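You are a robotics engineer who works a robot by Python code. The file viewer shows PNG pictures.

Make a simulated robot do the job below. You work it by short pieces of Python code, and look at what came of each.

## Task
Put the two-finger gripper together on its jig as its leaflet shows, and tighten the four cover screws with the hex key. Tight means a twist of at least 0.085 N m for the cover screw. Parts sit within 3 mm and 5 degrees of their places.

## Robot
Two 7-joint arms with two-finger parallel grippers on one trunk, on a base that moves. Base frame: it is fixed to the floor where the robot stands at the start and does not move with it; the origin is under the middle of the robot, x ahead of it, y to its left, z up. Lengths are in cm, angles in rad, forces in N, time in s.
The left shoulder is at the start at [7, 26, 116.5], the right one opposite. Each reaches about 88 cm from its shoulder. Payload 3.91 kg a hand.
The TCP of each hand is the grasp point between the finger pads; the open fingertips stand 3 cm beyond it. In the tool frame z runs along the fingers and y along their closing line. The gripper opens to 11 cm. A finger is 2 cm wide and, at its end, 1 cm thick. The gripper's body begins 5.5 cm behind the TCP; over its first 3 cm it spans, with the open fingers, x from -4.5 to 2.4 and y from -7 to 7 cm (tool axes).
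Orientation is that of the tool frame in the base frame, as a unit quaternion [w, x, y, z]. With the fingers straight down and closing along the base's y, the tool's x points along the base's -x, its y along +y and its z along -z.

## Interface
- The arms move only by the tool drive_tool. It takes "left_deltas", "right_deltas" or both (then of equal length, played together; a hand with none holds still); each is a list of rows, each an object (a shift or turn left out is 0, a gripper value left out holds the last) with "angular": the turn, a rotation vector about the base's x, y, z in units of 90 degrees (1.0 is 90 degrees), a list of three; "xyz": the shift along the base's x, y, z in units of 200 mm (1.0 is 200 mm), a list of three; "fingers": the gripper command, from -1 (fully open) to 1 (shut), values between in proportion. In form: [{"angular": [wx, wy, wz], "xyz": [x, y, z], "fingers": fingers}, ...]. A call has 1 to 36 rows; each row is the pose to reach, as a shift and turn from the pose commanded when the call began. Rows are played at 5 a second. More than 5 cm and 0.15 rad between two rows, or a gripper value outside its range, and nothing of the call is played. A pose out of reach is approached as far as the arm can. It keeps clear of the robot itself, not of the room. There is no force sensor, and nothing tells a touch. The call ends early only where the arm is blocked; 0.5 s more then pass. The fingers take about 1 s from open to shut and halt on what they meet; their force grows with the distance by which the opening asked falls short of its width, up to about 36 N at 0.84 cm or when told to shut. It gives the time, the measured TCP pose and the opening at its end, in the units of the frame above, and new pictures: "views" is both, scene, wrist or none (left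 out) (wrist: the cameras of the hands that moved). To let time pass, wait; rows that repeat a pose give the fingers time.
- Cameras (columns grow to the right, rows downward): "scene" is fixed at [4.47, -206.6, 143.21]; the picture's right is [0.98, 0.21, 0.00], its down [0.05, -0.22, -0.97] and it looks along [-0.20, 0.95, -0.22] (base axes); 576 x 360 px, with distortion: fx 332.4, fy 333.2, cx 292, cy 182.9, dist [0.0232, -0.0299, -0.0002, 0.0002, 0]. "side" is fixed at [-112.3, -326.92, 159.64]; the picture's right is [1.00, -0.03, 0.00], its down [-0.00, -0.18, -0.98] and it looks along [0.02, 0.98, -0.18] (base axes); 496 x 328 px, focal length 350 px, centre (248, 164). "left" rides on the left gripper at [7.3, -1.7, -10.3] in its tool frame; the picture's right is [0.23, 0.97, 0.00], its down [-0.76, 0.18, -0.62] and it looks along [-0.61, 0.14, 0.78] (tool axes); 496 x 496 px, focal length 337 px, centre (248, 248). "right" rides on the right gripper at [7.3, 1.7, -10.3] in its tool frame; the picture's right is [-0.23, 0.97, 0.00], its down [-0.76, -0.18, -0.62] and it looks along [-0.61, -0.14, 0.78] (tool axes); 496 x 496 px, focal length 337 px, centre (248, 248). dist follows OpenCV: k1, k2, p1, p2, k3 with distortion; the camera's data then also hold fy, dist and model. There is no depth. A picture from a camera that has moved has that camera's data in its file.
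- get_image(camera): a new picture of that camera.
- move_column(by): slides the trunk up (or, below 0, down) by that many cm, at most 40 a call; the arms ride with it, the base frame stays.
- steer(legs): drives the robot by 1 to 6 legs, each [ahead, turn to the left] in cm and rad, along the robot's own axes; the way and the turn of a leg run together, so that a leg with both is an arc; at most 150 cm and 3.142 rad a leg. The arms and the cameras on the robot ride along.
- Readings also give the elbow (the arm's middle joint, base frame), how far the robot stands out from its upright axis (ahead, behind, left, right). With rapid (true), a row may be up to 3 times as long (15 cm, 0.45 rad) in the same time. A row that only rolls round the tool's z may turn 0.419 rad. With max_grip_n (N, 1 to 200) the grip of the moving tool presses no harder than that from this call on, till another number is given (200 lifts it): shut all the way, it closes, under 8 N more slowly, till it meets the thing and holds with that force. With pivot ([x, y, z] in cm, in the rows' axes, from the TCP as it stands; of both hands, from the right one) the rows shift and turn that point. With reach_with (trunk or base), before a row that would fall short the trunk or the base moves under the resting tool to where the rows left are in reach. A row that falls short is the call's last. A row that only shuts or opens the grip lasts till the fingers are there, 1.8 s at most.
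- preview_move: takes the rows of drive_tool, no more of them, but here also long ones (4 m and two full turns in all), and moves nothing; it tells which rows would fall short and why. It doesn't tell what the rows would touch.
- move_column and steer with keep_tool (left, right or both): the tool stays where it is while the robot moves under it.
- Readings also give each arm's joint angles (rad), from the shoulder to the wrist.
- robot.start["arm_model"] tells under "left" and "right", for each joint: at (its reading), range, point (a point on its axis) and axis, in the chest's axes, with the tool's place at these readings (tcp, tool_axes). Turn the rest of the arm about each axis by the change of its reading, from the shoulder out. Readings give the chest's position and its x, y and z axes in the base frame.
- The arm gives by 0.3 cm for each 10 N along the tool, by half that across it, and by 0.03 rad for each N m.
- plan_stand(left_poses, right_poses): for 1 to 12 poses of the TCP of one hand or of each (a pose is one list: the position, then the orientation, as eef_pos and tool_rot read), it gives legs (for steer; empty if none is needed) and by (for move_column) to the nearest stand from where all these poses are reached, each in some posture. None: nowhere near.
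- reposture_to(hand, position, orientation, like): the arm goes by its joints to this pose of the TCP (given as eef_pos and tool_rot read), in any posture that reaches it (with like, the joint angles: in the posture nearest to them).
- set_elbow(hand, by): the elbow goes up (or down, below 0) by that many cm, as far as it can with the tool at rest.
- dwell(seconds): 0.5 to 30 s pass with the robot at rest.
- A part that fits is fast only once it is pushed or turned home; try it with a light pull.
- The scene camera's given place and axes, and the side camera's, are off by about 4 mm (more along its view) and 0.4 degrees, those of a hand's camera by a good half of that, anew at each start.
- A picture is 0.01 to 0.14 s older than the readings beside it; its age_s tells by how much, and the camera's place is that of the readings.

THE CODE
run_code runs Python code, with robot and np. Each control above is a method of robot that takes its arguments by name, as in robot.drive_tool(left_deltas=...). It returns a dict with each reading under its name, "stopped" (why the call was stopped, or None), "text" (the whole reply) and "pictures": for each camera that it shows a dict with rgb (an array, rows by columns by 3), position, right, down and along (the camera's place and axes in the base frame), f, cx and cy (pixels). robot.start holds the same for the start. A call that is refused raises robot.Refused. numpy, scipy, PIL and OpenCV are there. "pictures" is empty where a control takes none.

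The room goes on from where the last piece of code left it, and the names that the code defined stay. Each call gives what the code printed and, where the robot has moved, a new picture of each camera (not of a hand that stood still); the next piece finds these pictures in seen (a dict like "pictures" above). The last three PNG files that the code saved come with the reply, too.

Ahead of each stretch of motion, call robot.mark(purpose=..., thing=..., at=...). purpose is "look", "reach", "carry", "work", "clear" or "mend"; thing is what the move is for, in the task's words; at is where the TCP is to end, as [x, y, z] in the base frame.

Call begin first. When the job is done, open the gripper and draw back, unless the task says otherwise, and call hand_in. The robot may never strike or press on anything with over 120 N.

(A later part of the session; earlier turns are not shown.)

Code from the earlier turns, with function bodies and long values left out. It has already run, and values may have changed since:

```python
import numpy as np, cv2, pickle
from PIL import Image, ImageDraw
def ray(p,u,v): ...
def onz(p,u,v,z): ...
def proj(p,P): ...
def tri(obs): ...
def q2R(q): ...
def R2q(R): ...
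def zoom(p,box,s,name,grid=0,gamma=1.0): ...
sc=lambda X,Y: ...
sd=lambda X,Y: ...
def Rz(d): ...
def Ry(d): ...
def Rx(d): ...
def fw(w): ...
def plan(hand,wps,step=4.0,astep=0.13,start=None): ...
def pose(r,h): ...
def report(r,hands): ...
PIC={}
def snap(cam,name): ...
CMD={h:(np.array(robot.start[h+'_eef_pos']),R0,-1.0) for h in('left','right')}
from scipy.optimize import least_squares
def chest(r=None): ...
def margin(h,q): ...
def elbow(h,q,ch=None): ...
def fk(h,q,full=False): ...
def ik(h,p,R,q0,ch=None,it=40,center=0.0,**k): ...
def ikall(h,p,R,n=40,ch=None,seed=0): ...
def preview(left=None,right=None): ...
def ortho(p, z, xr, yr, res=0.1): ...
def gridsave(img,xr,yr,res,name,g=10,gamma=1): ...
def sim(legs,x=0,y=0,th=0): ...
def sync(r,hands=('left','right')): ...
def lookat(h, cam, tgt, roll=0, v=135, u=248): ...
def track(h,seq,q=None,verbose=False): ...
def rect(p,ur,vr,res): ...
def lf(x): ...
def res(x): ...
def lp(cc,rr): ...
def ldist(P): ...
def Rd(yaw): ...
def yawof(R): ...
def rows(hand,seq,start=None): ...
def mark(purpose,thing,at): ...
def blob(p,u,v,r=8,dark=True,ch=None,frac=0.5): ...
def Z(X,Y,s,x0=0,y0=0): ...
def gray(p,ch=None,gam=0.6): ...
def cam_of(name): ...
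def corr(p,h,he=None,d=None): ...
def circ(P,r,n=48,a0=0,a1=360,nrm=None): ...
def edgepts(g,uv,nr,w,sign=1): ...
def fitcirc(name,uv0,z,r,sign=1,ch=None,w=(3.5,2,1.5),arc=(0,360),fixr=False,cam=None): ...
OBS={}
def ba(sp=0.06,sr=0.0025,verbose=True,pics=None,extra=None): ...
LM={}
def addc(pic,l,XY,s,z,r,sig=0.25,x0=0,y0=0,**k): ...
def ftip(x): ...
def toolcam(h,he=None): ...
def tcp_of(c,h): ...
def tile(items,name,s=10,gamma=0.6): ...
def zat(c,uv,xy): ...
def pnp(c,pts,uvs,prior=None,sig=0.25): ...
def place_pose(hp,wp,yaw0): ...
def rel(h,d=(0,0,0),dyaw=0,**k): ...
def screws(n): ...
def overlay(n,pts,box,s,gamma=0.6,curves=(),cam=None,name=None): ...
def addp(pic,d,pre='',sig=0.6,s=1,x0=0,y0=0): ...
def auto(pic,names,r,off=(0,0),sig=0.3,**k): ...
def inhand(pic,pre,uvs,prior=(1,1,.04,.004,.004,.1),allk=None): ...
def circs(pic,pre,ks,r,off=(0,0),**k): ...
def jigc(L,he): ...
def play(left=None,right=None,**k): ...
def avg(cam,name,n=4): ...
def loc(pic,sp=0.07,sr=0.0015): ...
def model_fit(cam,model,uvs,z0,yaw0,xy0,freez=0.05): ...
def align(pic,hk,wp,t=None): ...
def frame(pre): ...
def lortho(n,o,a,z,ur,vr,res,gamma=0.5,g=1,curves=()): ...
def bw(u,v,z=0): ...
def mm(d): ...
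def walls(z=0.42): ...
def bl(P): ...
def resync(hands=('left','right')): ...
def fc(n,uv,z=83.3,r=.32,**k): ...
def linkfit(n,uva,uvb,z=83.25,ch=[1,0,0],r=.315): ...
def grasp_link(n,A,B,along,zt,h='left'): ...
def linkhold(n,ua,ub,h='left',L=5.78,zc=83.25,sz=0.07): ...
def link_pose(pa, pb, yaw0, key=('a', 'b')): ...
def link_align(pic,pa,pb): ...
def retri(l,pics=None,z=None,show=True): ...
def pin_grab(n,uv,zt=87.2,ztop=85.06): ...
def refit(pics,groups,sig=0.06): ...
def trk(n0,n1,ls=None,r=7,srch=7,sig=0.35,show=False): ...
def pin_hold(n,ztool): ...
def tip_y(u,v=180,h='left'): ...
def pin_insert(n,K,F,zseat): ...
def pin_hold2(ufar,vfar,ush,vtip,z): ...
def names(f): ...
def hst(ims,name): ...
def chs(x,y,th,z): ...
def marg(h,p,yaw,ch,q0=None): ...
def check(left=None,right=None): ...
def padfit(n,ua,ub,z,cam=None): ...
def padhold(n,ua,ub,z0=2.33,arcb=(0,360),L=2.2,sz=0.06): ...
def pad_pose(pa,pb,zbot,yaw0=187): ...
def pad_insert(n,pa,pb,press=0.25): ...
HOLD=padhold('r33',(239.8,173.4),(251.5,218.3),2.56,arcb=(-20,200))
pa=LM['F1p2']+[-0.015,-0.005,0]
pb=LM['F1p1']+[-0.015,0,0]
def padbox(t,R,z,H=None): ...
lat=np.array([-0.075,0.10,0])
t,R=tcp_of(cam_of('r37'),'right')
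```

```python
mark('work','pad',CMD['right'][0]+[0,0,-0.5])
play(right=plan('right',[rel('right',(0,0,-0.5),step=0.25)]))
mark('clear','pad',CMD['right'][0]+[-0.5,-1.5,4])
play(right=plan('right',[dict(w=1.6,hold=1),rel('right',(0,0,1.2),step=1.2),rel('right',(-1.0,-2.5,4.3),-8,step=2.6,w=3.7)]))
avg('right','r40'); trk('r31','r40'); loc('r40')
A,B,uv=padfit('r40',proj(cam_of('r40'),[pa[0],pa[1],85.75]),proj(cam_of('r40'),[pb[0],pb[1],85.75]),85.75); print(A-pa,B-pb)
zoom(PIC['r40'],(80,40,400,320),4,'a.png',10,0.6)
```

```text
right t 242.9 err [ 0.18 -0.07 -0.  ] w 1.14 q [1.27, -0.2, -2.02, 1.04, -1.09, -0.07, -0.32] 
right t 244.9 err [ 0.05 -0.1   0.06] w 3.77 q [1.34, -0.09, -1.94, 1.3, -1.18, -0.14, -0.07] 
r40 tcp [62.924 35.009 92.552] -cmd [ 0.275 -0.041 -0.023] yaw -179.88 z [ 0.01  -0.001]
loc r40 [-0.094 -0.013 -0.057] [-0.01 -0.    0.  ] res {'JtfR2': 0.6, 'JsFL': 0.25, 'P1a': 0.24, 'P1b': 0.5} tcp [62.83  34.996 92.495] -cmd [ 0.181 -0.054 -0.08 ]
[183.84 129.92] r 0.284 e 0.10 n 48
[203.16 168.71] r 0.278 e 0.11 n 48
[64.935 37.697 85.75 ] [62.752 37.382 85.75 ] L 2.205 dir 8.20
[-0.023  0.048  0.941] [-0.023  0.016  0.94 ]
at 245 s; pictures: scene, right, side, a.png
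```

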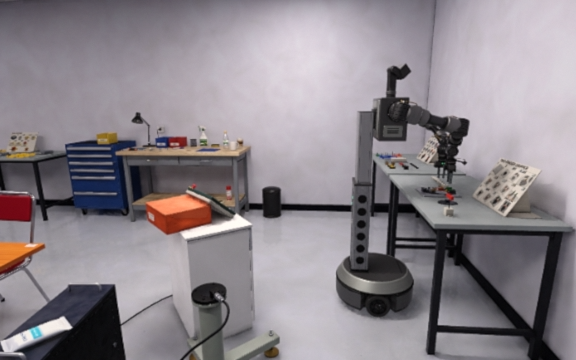

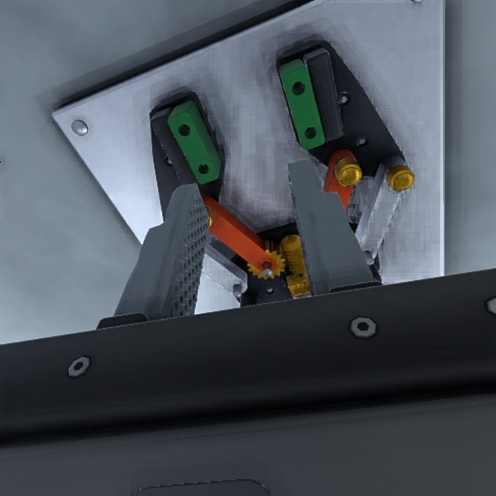

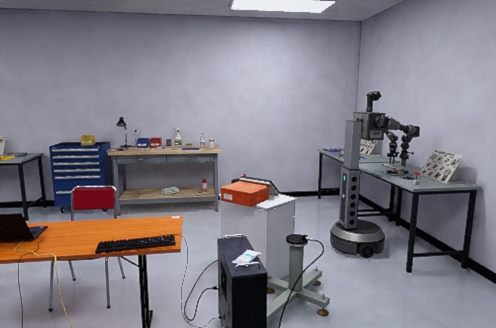

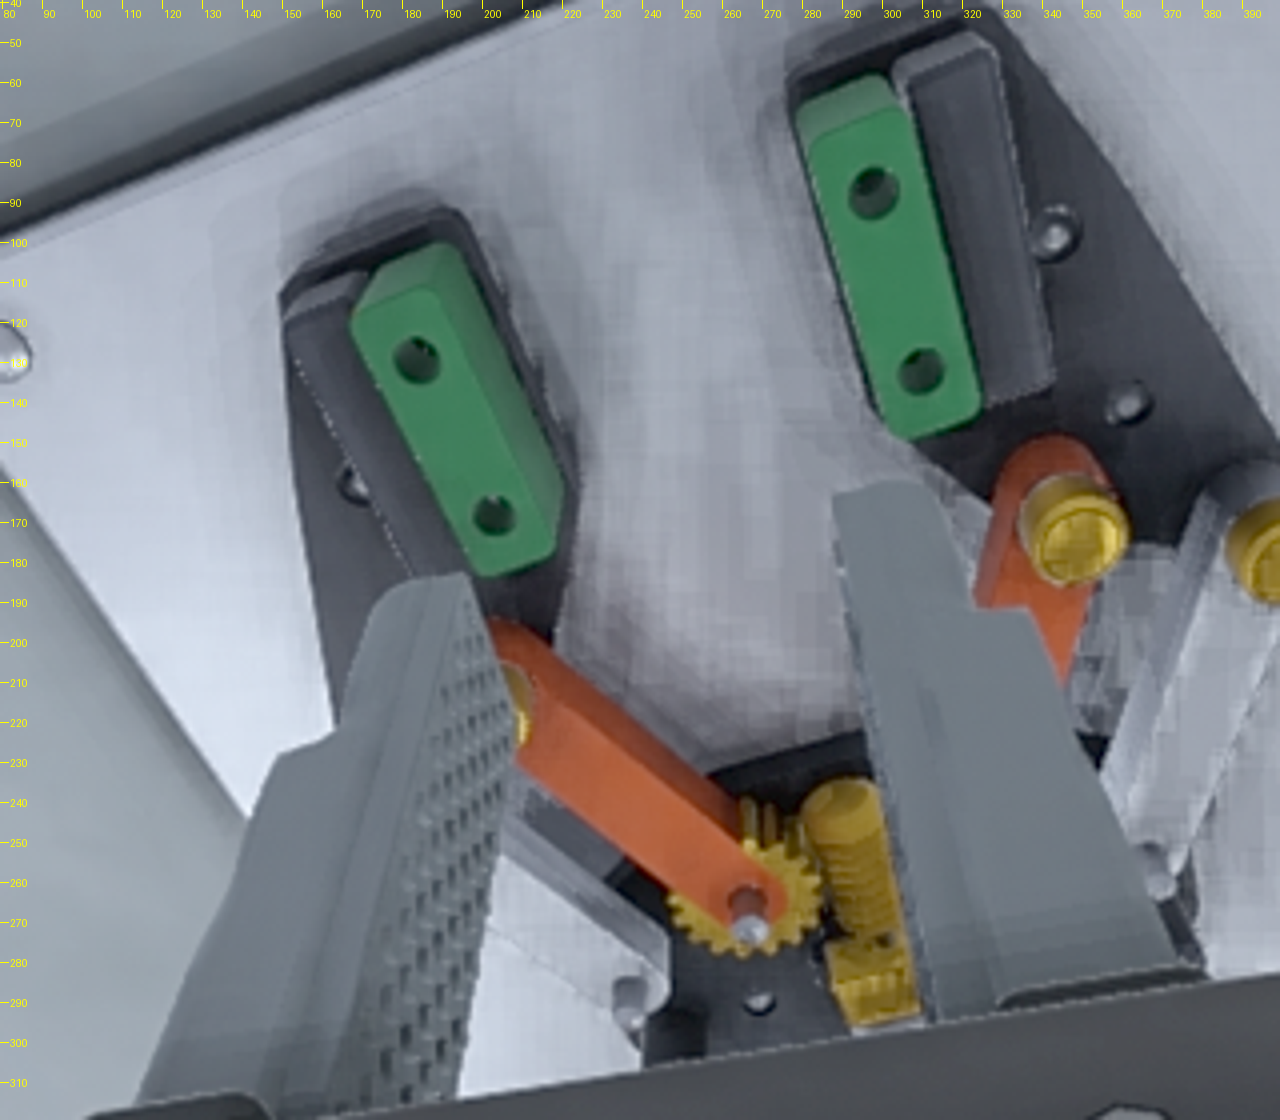

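```python
LM['P2a']=A; LM['P2b']=B; OBS[('r40','P2a')]=(*uv[0],0.25); OBS[('r40','P2b')]=(*uv[1],0.25)
hp=np.array([56.85,10.35,89.2])
seq=plan('right',[dict(p=hp+[0.3,1.2,2.0],R=Rd(96),step=3.0,astep=0.14),dict(p=hp,R=Rd(90),step=1.5)])
print(len(seq),track('right',seq))
if check(right=seq):
    mark('reach','cover',hp)
    play(right=seq)
    avg('right','r41')
    zoom(PIC['r41'],(80,40,420,300),4,'a.png',10,0.5)
```

```text
13 (array([ 1.284,  0.549, -2.053,  1.903, -1.034, -0.428,  1.399]), np.float64(0.3000715689440292), np.float64(0.001312915560585095))
every row is in reach
right t 248.1 err [ 0.13 -0.15 -0.02] w 3.77 q [1.17, 0.59, -1.85, 1.88, -1.18, -0.47, 1.35] 
r41 tcp [56.947 10.282 89.1  ] -cmd [ 0.097 -0.068 -0.1  ] yaw 89.91 z [ 0.001 -0.007]
at 248 s; pictures: scene, right, side, a.png
```

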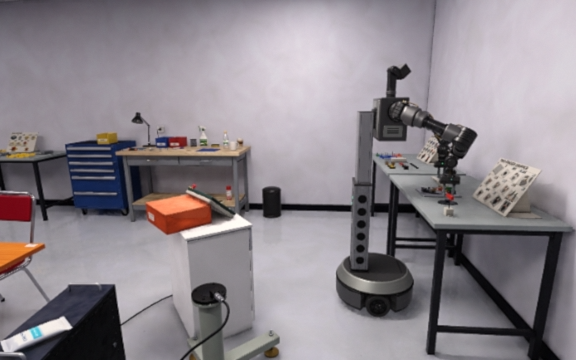

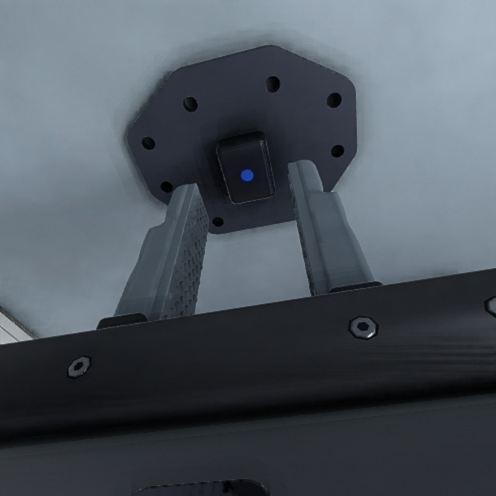

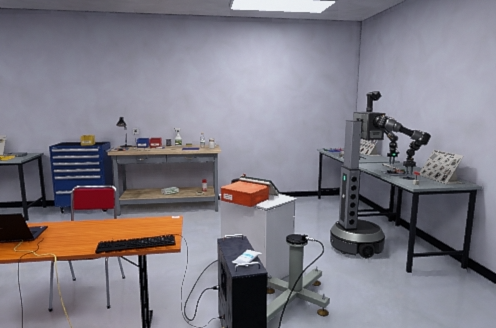

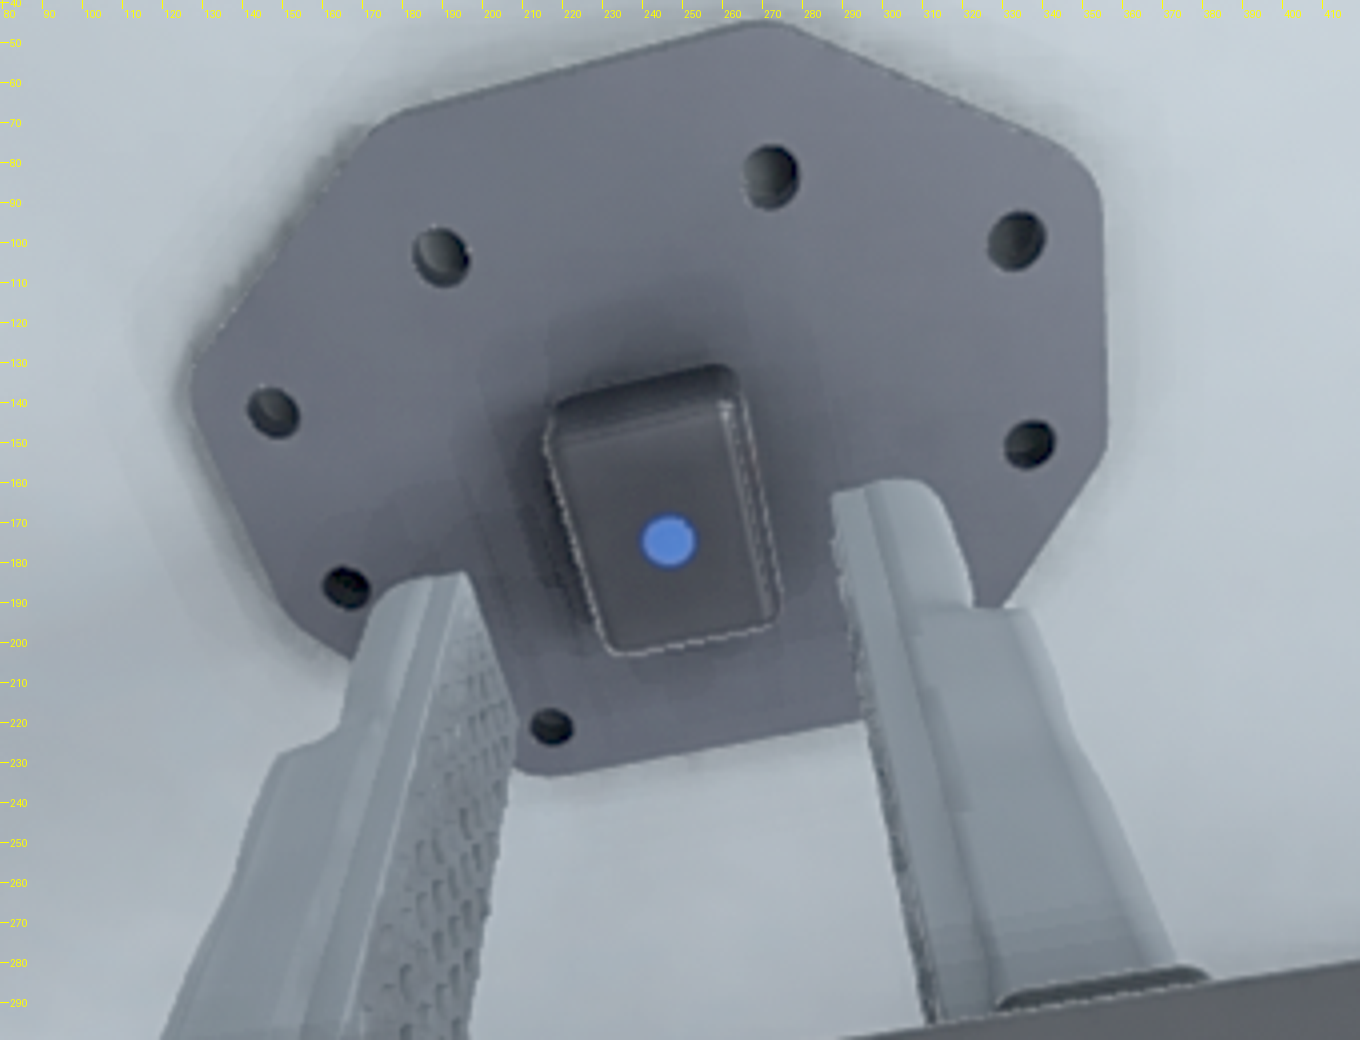

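```python
CM={'pIL':(3.8,1.945,0),'pIR':(3.8,-1.945,0),'pOL':(2.49,4.585,0),'pOR':(2.49,-4.585,0),'bFL':(0,4.59,0),'bFR':(0,-4.59,0),'bRL':(-2.79,2.475,0),'bRR':(-2.79,-2.475,0)}
def covfit(n,guess,z,cam=None,sz=0.5,yaw0=-90,xy0=(56.96,10.74),show=True):
    uvs={}
    for k,uv in guess.items():
        q=fitcirc(n,uv,z,0.33,sign=1); uvs[k]=q[0]
        if show: print(k,q[0].round(2),'r %.3f e %.2f n %d'%q[1:],end=' | ')
    c=cam or cam_of(n); ks=list(uvs); M=np.array([CM[k] for k in ks]); U=np.array([uvs[k] for k in ks])
    s=least_squares(lambda v:np.r_[((proj(c,Rz(v[3]).apply(M)+v[:3])-U)/0.2).ravel(),(v[2]-z)/sz],[xy0[0],xy0[1],z,yaw0],loss='soft_l1')
    print('\nfit',s.x,'res px',(np.linalg.norm(s.fun[:-1].reshape(-1,2),axis=1)*0.2).round(2))
    return s.x,uvs
g={k:Z(*XY,4,80,40) for k,XY in {'pIL':(442,257),'pIR':(771,177),'pOL':(274,412),'pOR':(1017,240),'bFL':(346,587),'bFR':(1029,444),'bRL':(551,727)}.items()}
cv,uvs=covfit('r41',g,82.65)
led=tri([(cam_of('r41'),*Z(668,540,4,80,40)),(cam_of('r24'),*Z(461,665,8,210,50))]); print(led)
print([ (k,onz(cam_of('r41'),*uvs[k],cv[2]).round(3)) for k in uvs])
print(Rz(-cv[3]).apply(onz(cam_of('r41'),*Z(668,540,4,80,40),led[0][2])-cv[:3]))
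```

```text
pIL [189.78 104.07] r 0.328 e 0.10 n 48 | pIR [272.08  84.03] r 0.332 e 0.10 n 45 | pOL [147.96 142.9 ] r 0.322 e 0.09 n 48 | pOR [333.64  99.95] r 0.328 e 0.09 n 48 | bFL [166.23 186.7 ] r 0.319 e 0.10 n 48 | bFR [336.93 150.75] r 0.319 e 0.10 n 48 | bRL [217.43 221.36] r 0.318 e 0.10 n 48 | 
fit [ 56.979  10.83   82.629 -90.176] res px [0.23 0.24 0.08 0.27 0.02 0.17 0.35]
(array([56.967, 10.36 , 84.174]), [0.01146239809791538, 0.011462398097916484])
[('pIL', array([58.911,  7.034, 82.629])), ('pIR', array([55.023,  7.046, 82.629])), ('pOL', array([61.557,  8.323, 82.629])), ('pOR', array([52.379,  8.346, 82.629])), ('bFL', array([61.569, 10.818, 82.629])), ('bFR', array([52.392, 10.835, 82.629])), ('bRL', array([59.482, 13.608, 82.629]))]
[ 0.461 -0.018  1.546]
at 248 s; pictures: none, as the robot has not moved
```

```python
t,R=tcp_of(cam_of('r41'),'right'); bc=cv[:3]+Rz(cv[3]).apply([0.46,0,0])
d=np.array([bc[0]-t[0],bc[1]-t[1],cv[2]+0.38+2.86-t[2]]); dy=cv[3]+180-yawof(R); print(d,dy)
mark('reach','cover',CMD['right'][0]+d)
play(right=plan('right',[rel('right',d,dy,step=1.3),dict(w=0)]))
avg('right','r42')
zoom(PIC['r42'],(80,40,420,300),4,'a.png',10,0.5)
```

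```text
[ 0.031  0.088 -3.231] -0.08545093745080123
right t 249.7 err [ 0.02 -0.07 -0.03] w 2.34 q [1.12, 0.57, -1.88, 1.79, -1.1, -0.48, 1.27] 
r42 tcp [57.045 10.368 85.849] -cmd [ 0.164 -0.071 -0.12 ] yaw 90.04 z [-0.004 -0.006]
at 250 s; pictures: scene, right, side, a.png
```

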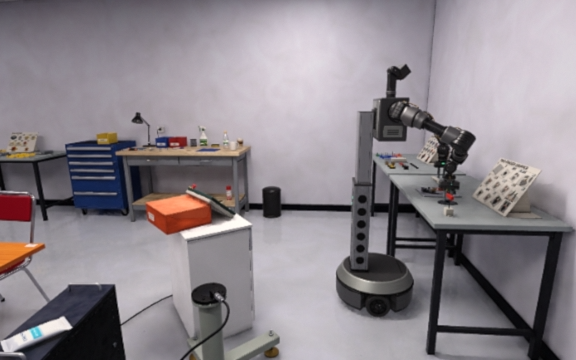

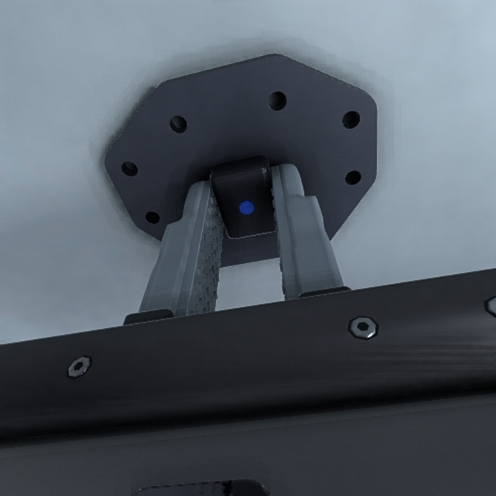

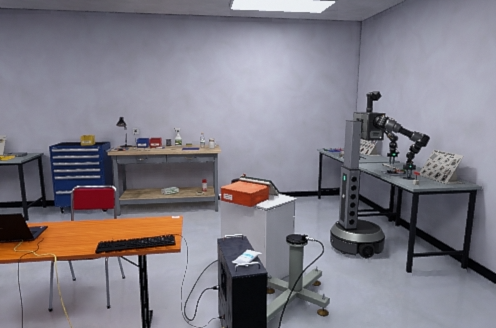

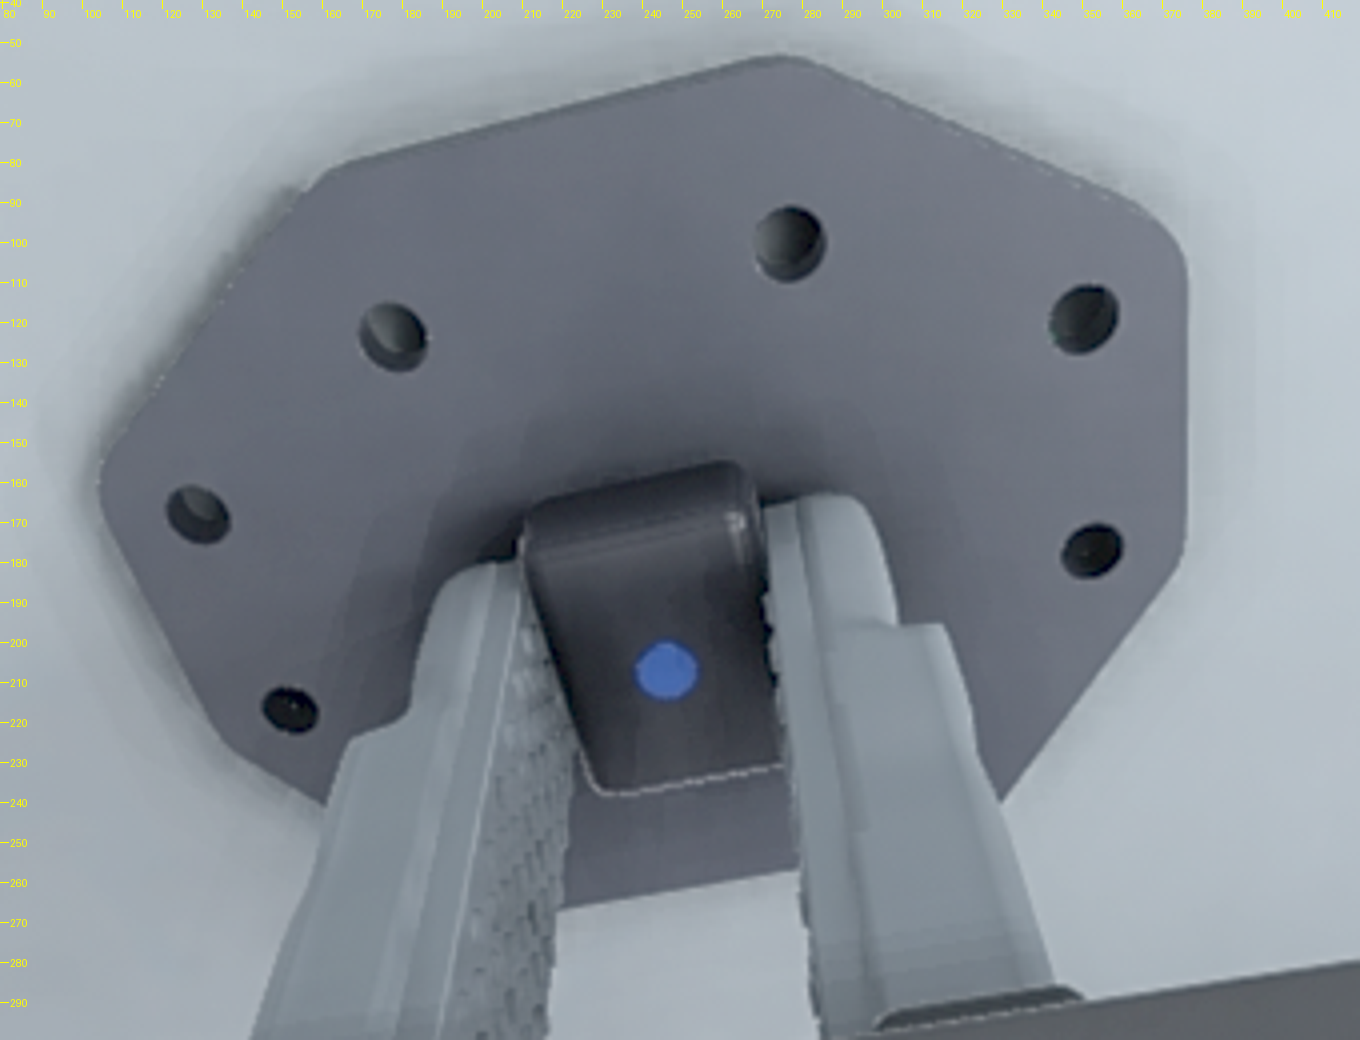

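```python
g={k:Z(*XY,4,80,40) for k,XY in {'pIL':(394,337),'pIR':(790,243),'pOL':(198,514),'pOR':(1084,319),'bFL':(290,710),'bFR':(1092,550)}.items()}
cv,uvs=covfit('r42',g,82.63)
t,R=tcp_of(cam_of('r42'),'right')
HOLD={k:R.inv().apply(cv[:3]+Rz(cv[3]).apply(CM[k])-t) for k in CM}; HOLD['o']=R.inv().apply(cv[:3]-t); print(HOLD)
def basefit(keys=None):
    ks=keys or list(CM); W=np.array([LM['B1'+k][:2] for k in ks]); M=np.array([CM[k] for k in ks])
    s=least_squares(lambda v:(Rz(v[2]).apply(M)[:,:2]+v[:2]-W).ravel(),[51,33,6.5]); print('base',s.x,'res',dict(zip(ks,np.linalg.norm(s.fun.reshape(-1,2),axis=1).round(3).tolist()))); return s.x
bv=basefit()
def hand_for(xy,yaw,ztop):
    """TCP pose that puts the held cover's origin at xy, level, with the given yaw"""
    Rc=Rz(cv[3]); Rrel=R.inv()*Rc; Rg=Rz(yaw)*Rrel.inv(); return np.array([xy[0],xy[1],ztop])-Rg.apply(HOLD['o']),Rg
ph,Rg=hand_for(bv[:2],bv[2],86.3+0.58); print(ph,yawof(Rg),Rg.apply([0,0,1]))
Rg=Rd(yawof(Rg)); ph=ph+[-0.1,0,0]
p0=CMD['right'][0]
seq=plan('right',[rel('right',(0,0,1.2),step=1.2),dict(p=p0+[-0.3,1.2,5.0],R=Rz(12)*CMD['right'][1],step=2.2),dict(p=ph+[0.1,-0.8,1.5],R=Rz(-3)*Rg,step=3.0,astep=0.135),dict(p=ph,R=Rg,step=0.9)])
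print(len(seq),track('right',seq))
if check(right=seq):
    mark('carry','cover',ph)
    play(right=seq)
    avg('right','r43')
    pts={k:v for k,v in LM.items() if k[:2] in('Js','Jt','B1','P1','P2')}
    overlay('r43',pts,(40,0,460,320),4,name='a.png')
```

```text
pIL [177.88 124.01] r 0.328 e 0.12 n 47 | pIR [276.92 100.77] r 0.333 e 0.09 n 44 | pOL [129.09 168.45] r 0.329 e 0.09 n 48 | pOR [350.5 119.5] r 0.329 e 0.10 n 48 | bFL [152.18 217.21] r 0.321 e 0.10 n 48 | bFR [352.58 177.47] r 0.322 e 0.09 n 48 | 
fit [ 57.028  10.8    82.601 -90.17 ] res px [0.15 0.22 0.17 0.23 0.02 0.08]
{'pIL': array([ 3.355, -1.927,  3.26 ]), 'pIR': array([3.341, 1.963, 3.276]), 'pOL': array([ 2.055, -4.572,  3.242]), 'pOR': array([2.021, 4.598, 3.278]), 'bFL': array([-0.435, -4.586,  3.227]), 'bFR': array([-0.469,  4.594,  3.262]), 'bRL': array([-3.233, -2.481,  3.218]), 'bRR': array([-3.251,  2.469,  3.237]), 'o': array([-0.452,  0.004,  3.245])}
base [51.175 33.055  6.584] res {'pIL': 0.003, 'pIR': 0.009, 'pOL': 0.012, 'pOR': 0.001, 'bFL': 0.002, 'bFR': 0.015, 'bRL': 0.018, 'bRR': 0.019}
[51.602 33.123 90.127] -173.20712409019237 [ 0.007 -0.003 -1.   ]
16 (array([ 1.328, -0.106, -2.095,  1.679, -1.099, -0.291,  0.192]), np.float64(0.2949700379255614), np.float64(0.0011925158240322664))
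every row is in reach
right t 253.3 err [0.25 0.08 0.01] w 2.34 q [1.26, -0.07, -1.99, 1.66, -1.2, -0.35, 0.14] 
r43 tcp [51.678 33.149 89.981] -cmd [ 0.176  0.026 -0.146] yaw -173.15 z [ 0.004 -0.002]
at 253 s; pictures: scene, right, side, a.png
```

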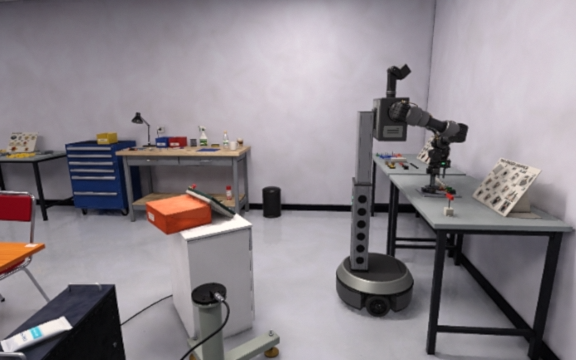

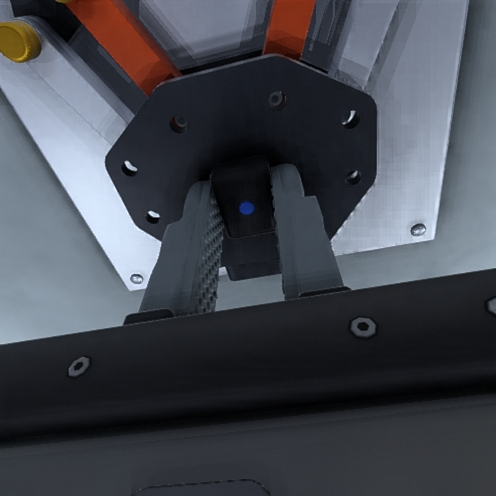

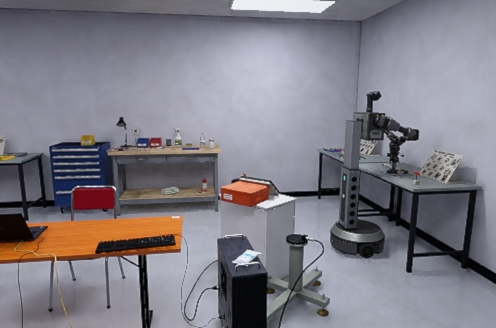

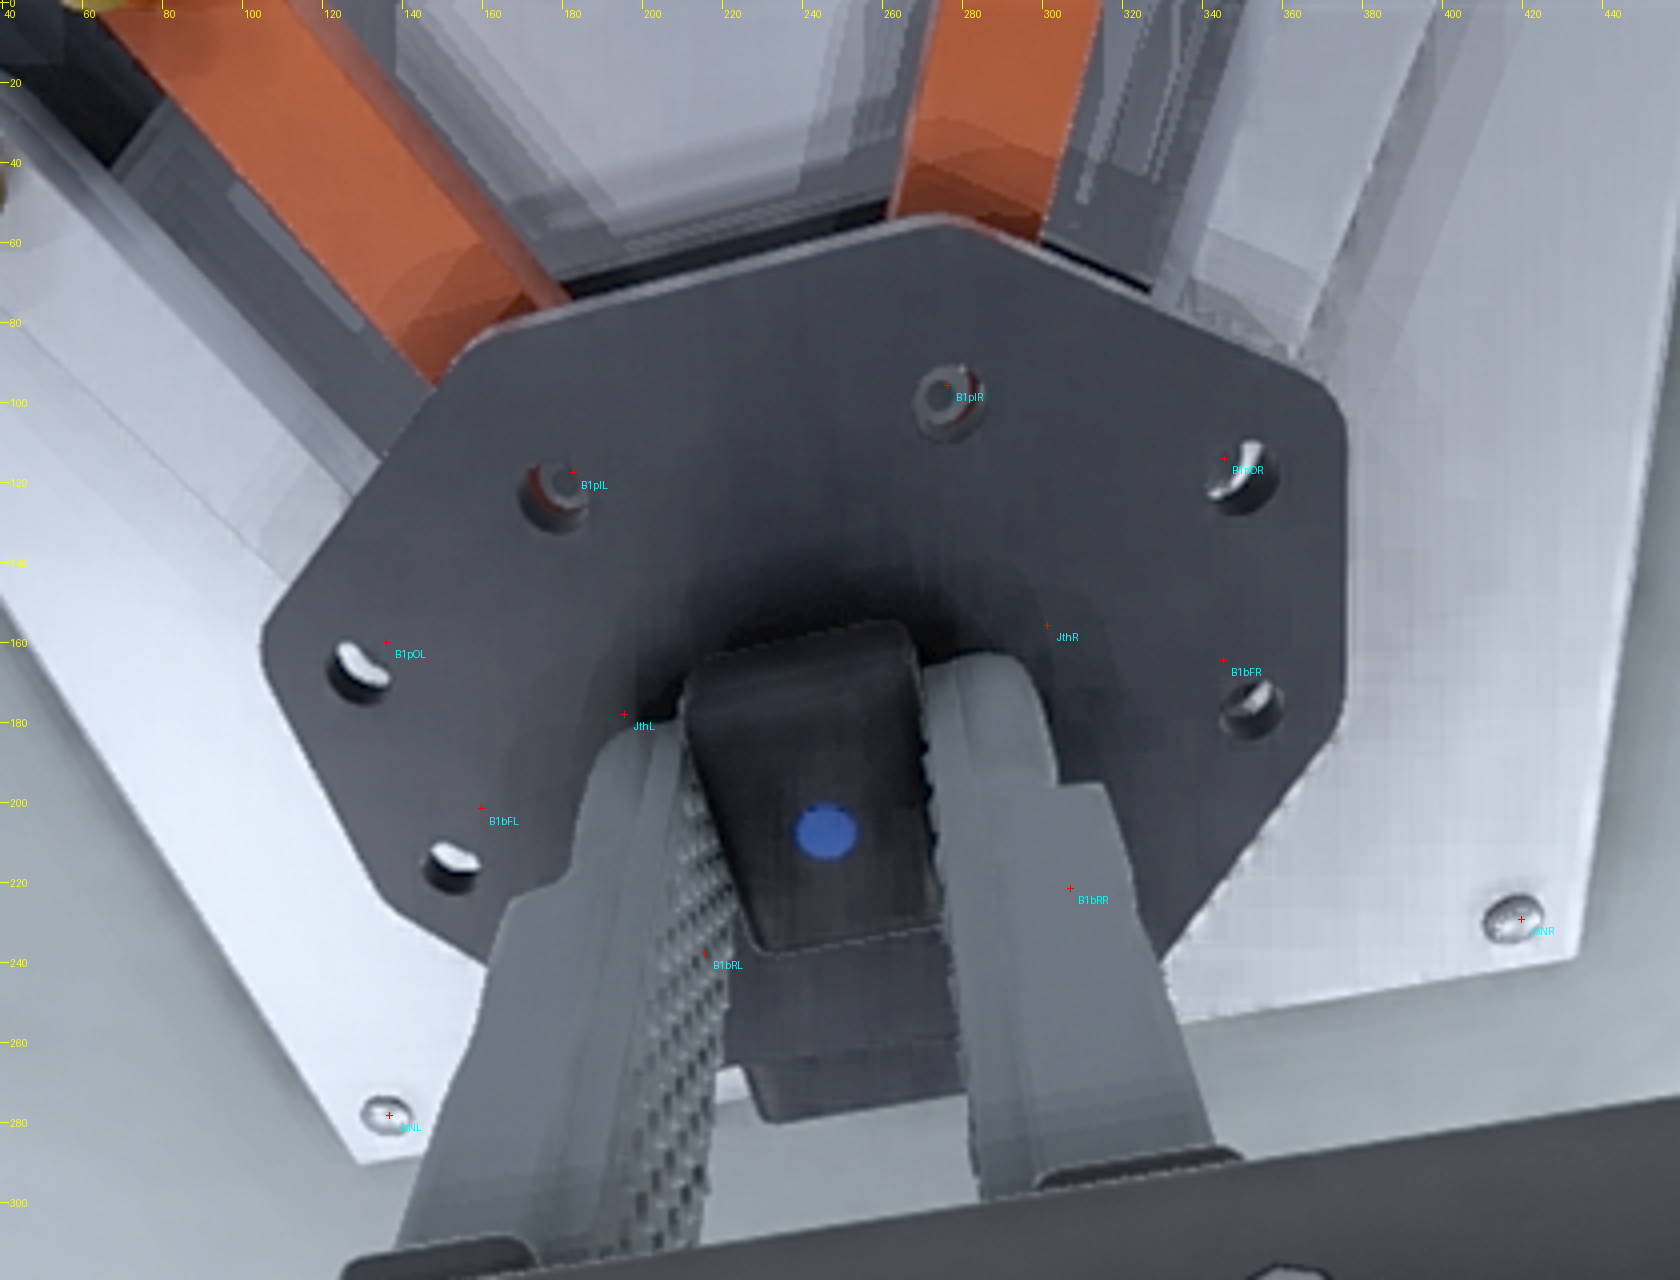

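```python
tile([(PIC['r43'],(179,122),16),(PIC['r43'],(276,100),16),(PIC['r43'],(418,229),16),(PIC['r43'],(136,278),16)],'a.png',14,0.45)
g={k:uvs[k] for k in uvs}
c43=cam_of('r43'); t,R=tcp_of(c43,'right')
for k in g:
    q=fitcirc('r43',g[k],t[2]-3.25,0.33,sign=0,w=(1.5,1.2)); print(k,(q[0]-g[k]).round(2),q[1:])
```

```text
pIL [0.15 0.41] (np.float64(0.34059537452612526), 0.12212721322331939, 42)
pIR [ 0.28 -0.05] (np.float64(0.3417900361934489), 0.2058504255305029, 47)
pOL [-0.24  0.28] (np.float64(0.32293746008433716), 0.22539721823992862, 47)
pOR [-0.13 -0.09] (np.float64(0.34587952876278055), 0.12252107493120191, 35)
bFL [ 0.27 -0.04] (np.float64(0.3400683059671317), 0.1730147641003437, 44)
bFR [-0.11  0.04] (np.float64(0.3426054569100556), 0.16607352704025438, 43)
at 253 s; pictures: a.png
```

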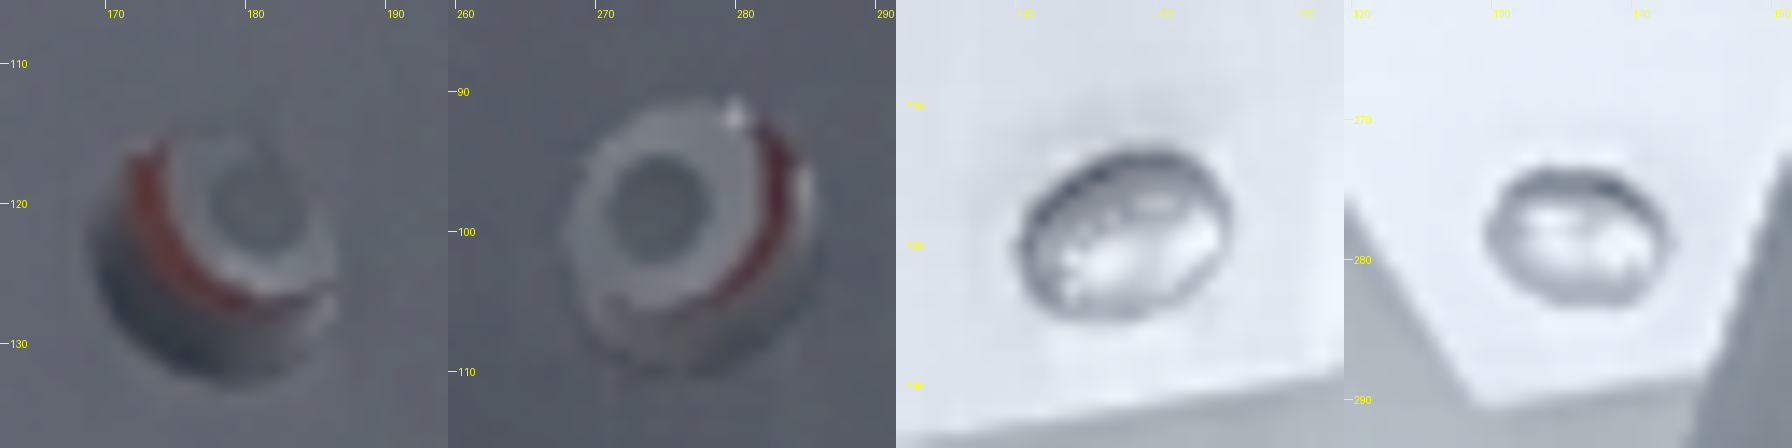

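```python
LM['TpIL']=np.r_[LM['B1pIL'][:2],85.93]; LM['TpIR']=np.r_[LM['B1pIR'][:2],85.93]
OBS[('r43','TpIL')]=(181.04,120.18,0.25); OBS[('r43','TpIR')]=(274.6,98.5,0.25); OBS[('r43','JsNR')]=(417.75,229.4,0.6); OBS[('r43','JsNL')]=(136.25,278.5,0.6)
loc('r43')
def cov_align(n):
    t,R=tcp_of(cam_of(n),'right'); ks=['pIL','pIR','pOL','pOR']
    P=np.array([t+R.apply(HOLD[k]+[0,0,0.58]) for k in ks]); W=np.array([LM['B1'+k] for k in ks])
    s=least_squares(lambda v:((Rz(v[2]).apply(P-t)+t)[:,:2]+v[:2]-W[:,:2]).ravel(),[0,0,0.]); print('under z',P[:,2].round(3),'shift',s.x[:2],'dyaw %.2f'%s.x[2],'off',(P-W)[:,:2].round(3).tolist())
    return s.x,P[:,2].mean()
x,zb=cov_align('r43')
```

```text
loc r43 [ 0.065 -0.076  0.068] [-0.01 -0.    0.  ] res {'TpIL': 0.11, 'TpIR': 0.12, 'JsNR': 0.31, 'JsNL': 0.14} tcp [51.743 33.073 90.049] -cmd [ 0.241 -0.05  -0.079]
under z [86.216 86.209 86.223 86.208] shift [-0.135  0.053] dyaw -0.13 off [[0.134, -0.046], [0.144, -0.039], [0.121, -0.055], [0.14, -0.045]]
at 253 s; pictures: none, as the robot has not moved
```

```python
mark('carry','cover',CMD['right'][0]+[x[0],x[1],85.25-zb])
play(right=plan('right',[rel('right',(x[0],x[1],-0.15),x[2])]))
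avg('right','r44'); 
tile([(PIC['r44'],(179,122),16),(PIC['r44'],(276,100),16),(PIC['r44'],(418,229),16),(PIC['r44'],(136,278),16)],'a.png',14,0.45)
```

```text
right t 253.9 err [ 0.22 -0.08 -0.01] w 2.34 q [1.25, -0.07, -1.99, 1.66, -1.2, -0.35, 0.15] 
r44 tcp [51.521 33.16  89.94 ] -cmd [ 0.154 -0.015 -0.037] yaw -173.25 z [ 0.004 -0.001]
at 254 s; pictures: scene, side, a.png
```

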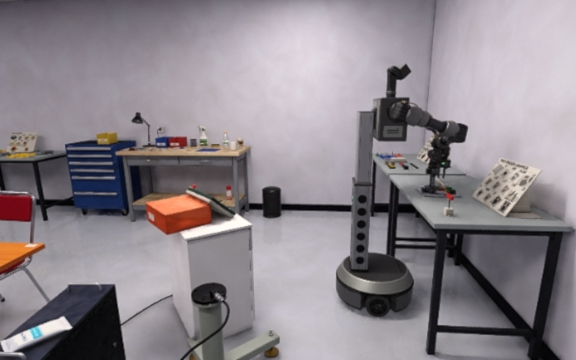

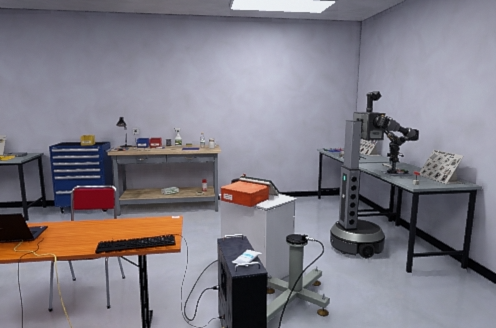

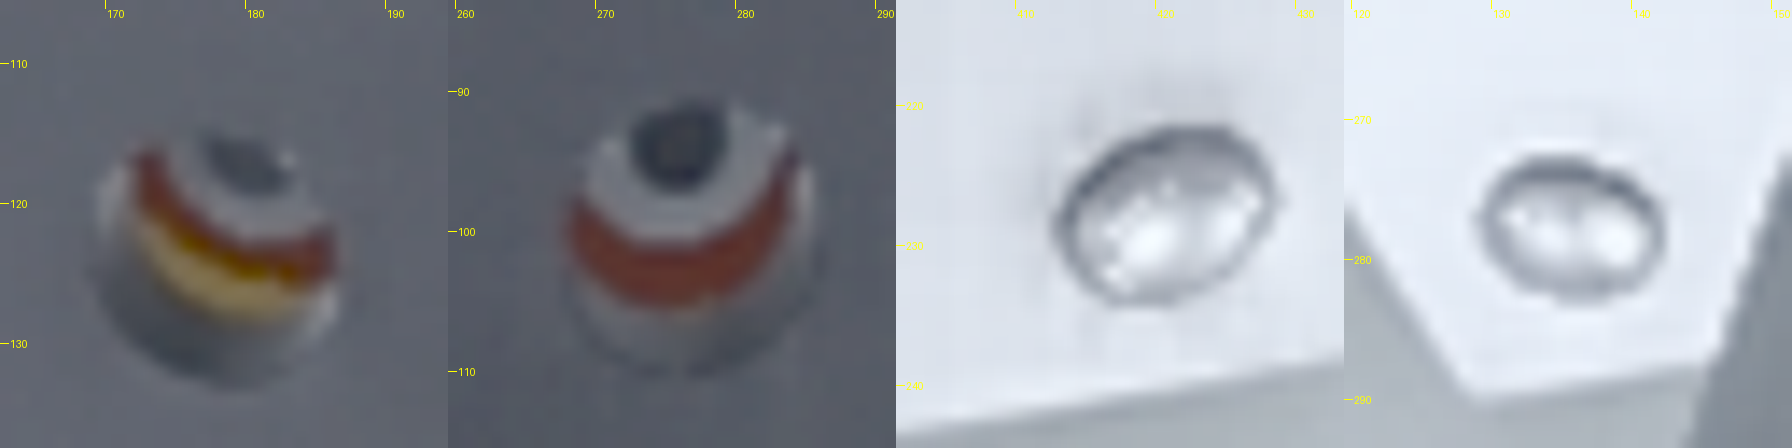

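```python
OBS[('r44','TpIL')]=(*Z(247,146,14,163,106),0.5); OBS[('r44','TpIR')]=(*Z(679-448,142,14,260,84),0.3); OBS[('r44','JsNR')]=(*Z(1165-896,216,14,402,213),0.6); OBS[('r44','JsNL')]=(*Z(1572-1344,229,14,120,262),0.6)
loc('r44'); x,zb=cov_align('r44')
if np.abs(x[:2]).max()<0.12:
    play(right=plan('right',[rel('right',(x[0],x[1],-0.1),x[2]),rel('right',(x[0],x[1],85.25-zb-0.2),x[2],step=0.2,hold=1)]))
    avg('right','r45')
    tile([(PIC['r45'],(179,122),16),(PIC['r45'],(276,100),16),(PIC['r45'],(350,119),16),(PIC['r45'],(352,177),16)],'a.png',14,0.45)
```

```text
loc r44 [ 0.014 -0.034 -0.041] [-0.   -0.    0.01] res {'TpIL': 0.36, 'TpIR': 0.15, 'JsNR': 0.18, 'JsNL': 0.21} tcp [51.535 33.126 89.899] -cmd [ 0.169 -0.049 -0.078]
under z [86.069 86.059 86.078 86.056] shift [ 0.072 -0.004] dyaw -0.03 off [[-0.069, 0.005], [-0.066, 0.011], [-0.078, -0.001], [-0.076, 0.007]]
right t 255.3 err [ 0.19 -0.02  0.17] w 2.34 q [1.24, -0.07, -2.0, 1.63, -1.19, -0.36, 0.12] 
r45 tcp [51.615 33.233 89.147] -cmd [0.177 0.061 0.185] yaw -173.11 z [0.004 0.   ]
at 255 s; pictures: scene, right, side, a.png
```

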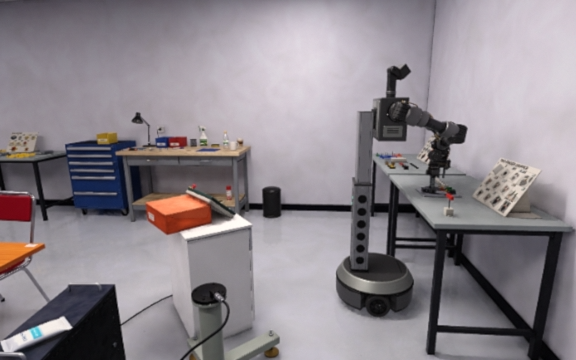

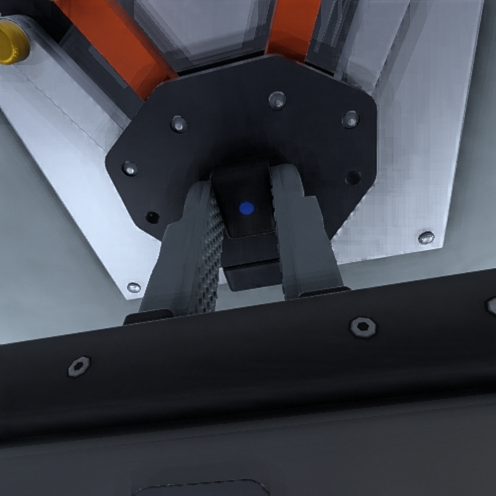

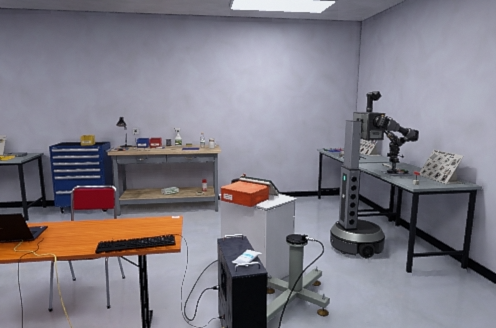

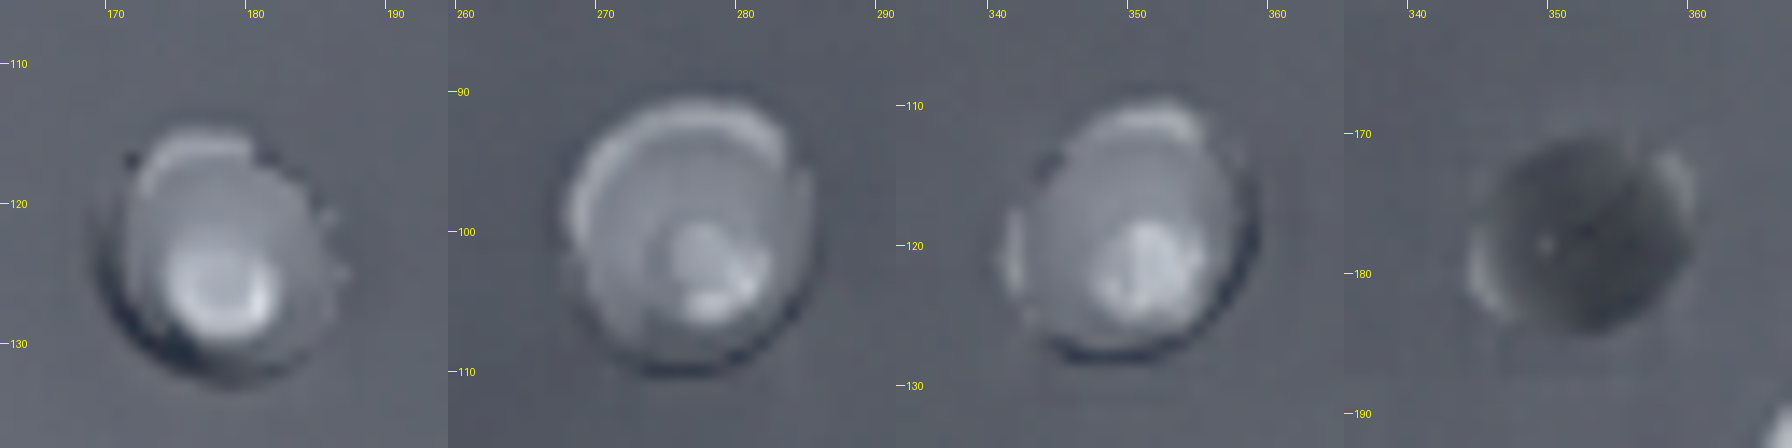

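```python
K=np.array([52.28,-14.59,90]); ims=[]
for n in [n for n in PIC if n[0]=='r']:
    c=cam_of(n); 
    uvs_=[proj(c,[K[0],K[1],z]) for z in (86,94.5)]
    if all(((q>0).all() and (q<496).all() and q[1]<345) for q in uvs_) and (K-c['position'])@c['along']>0: print(n,np.round(uvs_))
ims=[Image.fromarray(PIC[n]['rgb']) for n in ('r15','r16','r17')]
hst(ims,'a.png')
p=robot.get_image(camera='scene')['pictures']['scene']; zoom(p,(425,180,475,225),20,'b.png',5,0.7)
zoom(PIC['l66'],(225,75,295,205),9,'c.png',10,0.6)
```

```text
r0 [[143. 285.]
 [124. 338.]]
at 255 s; pictures: a.png, b.png, c.png
```

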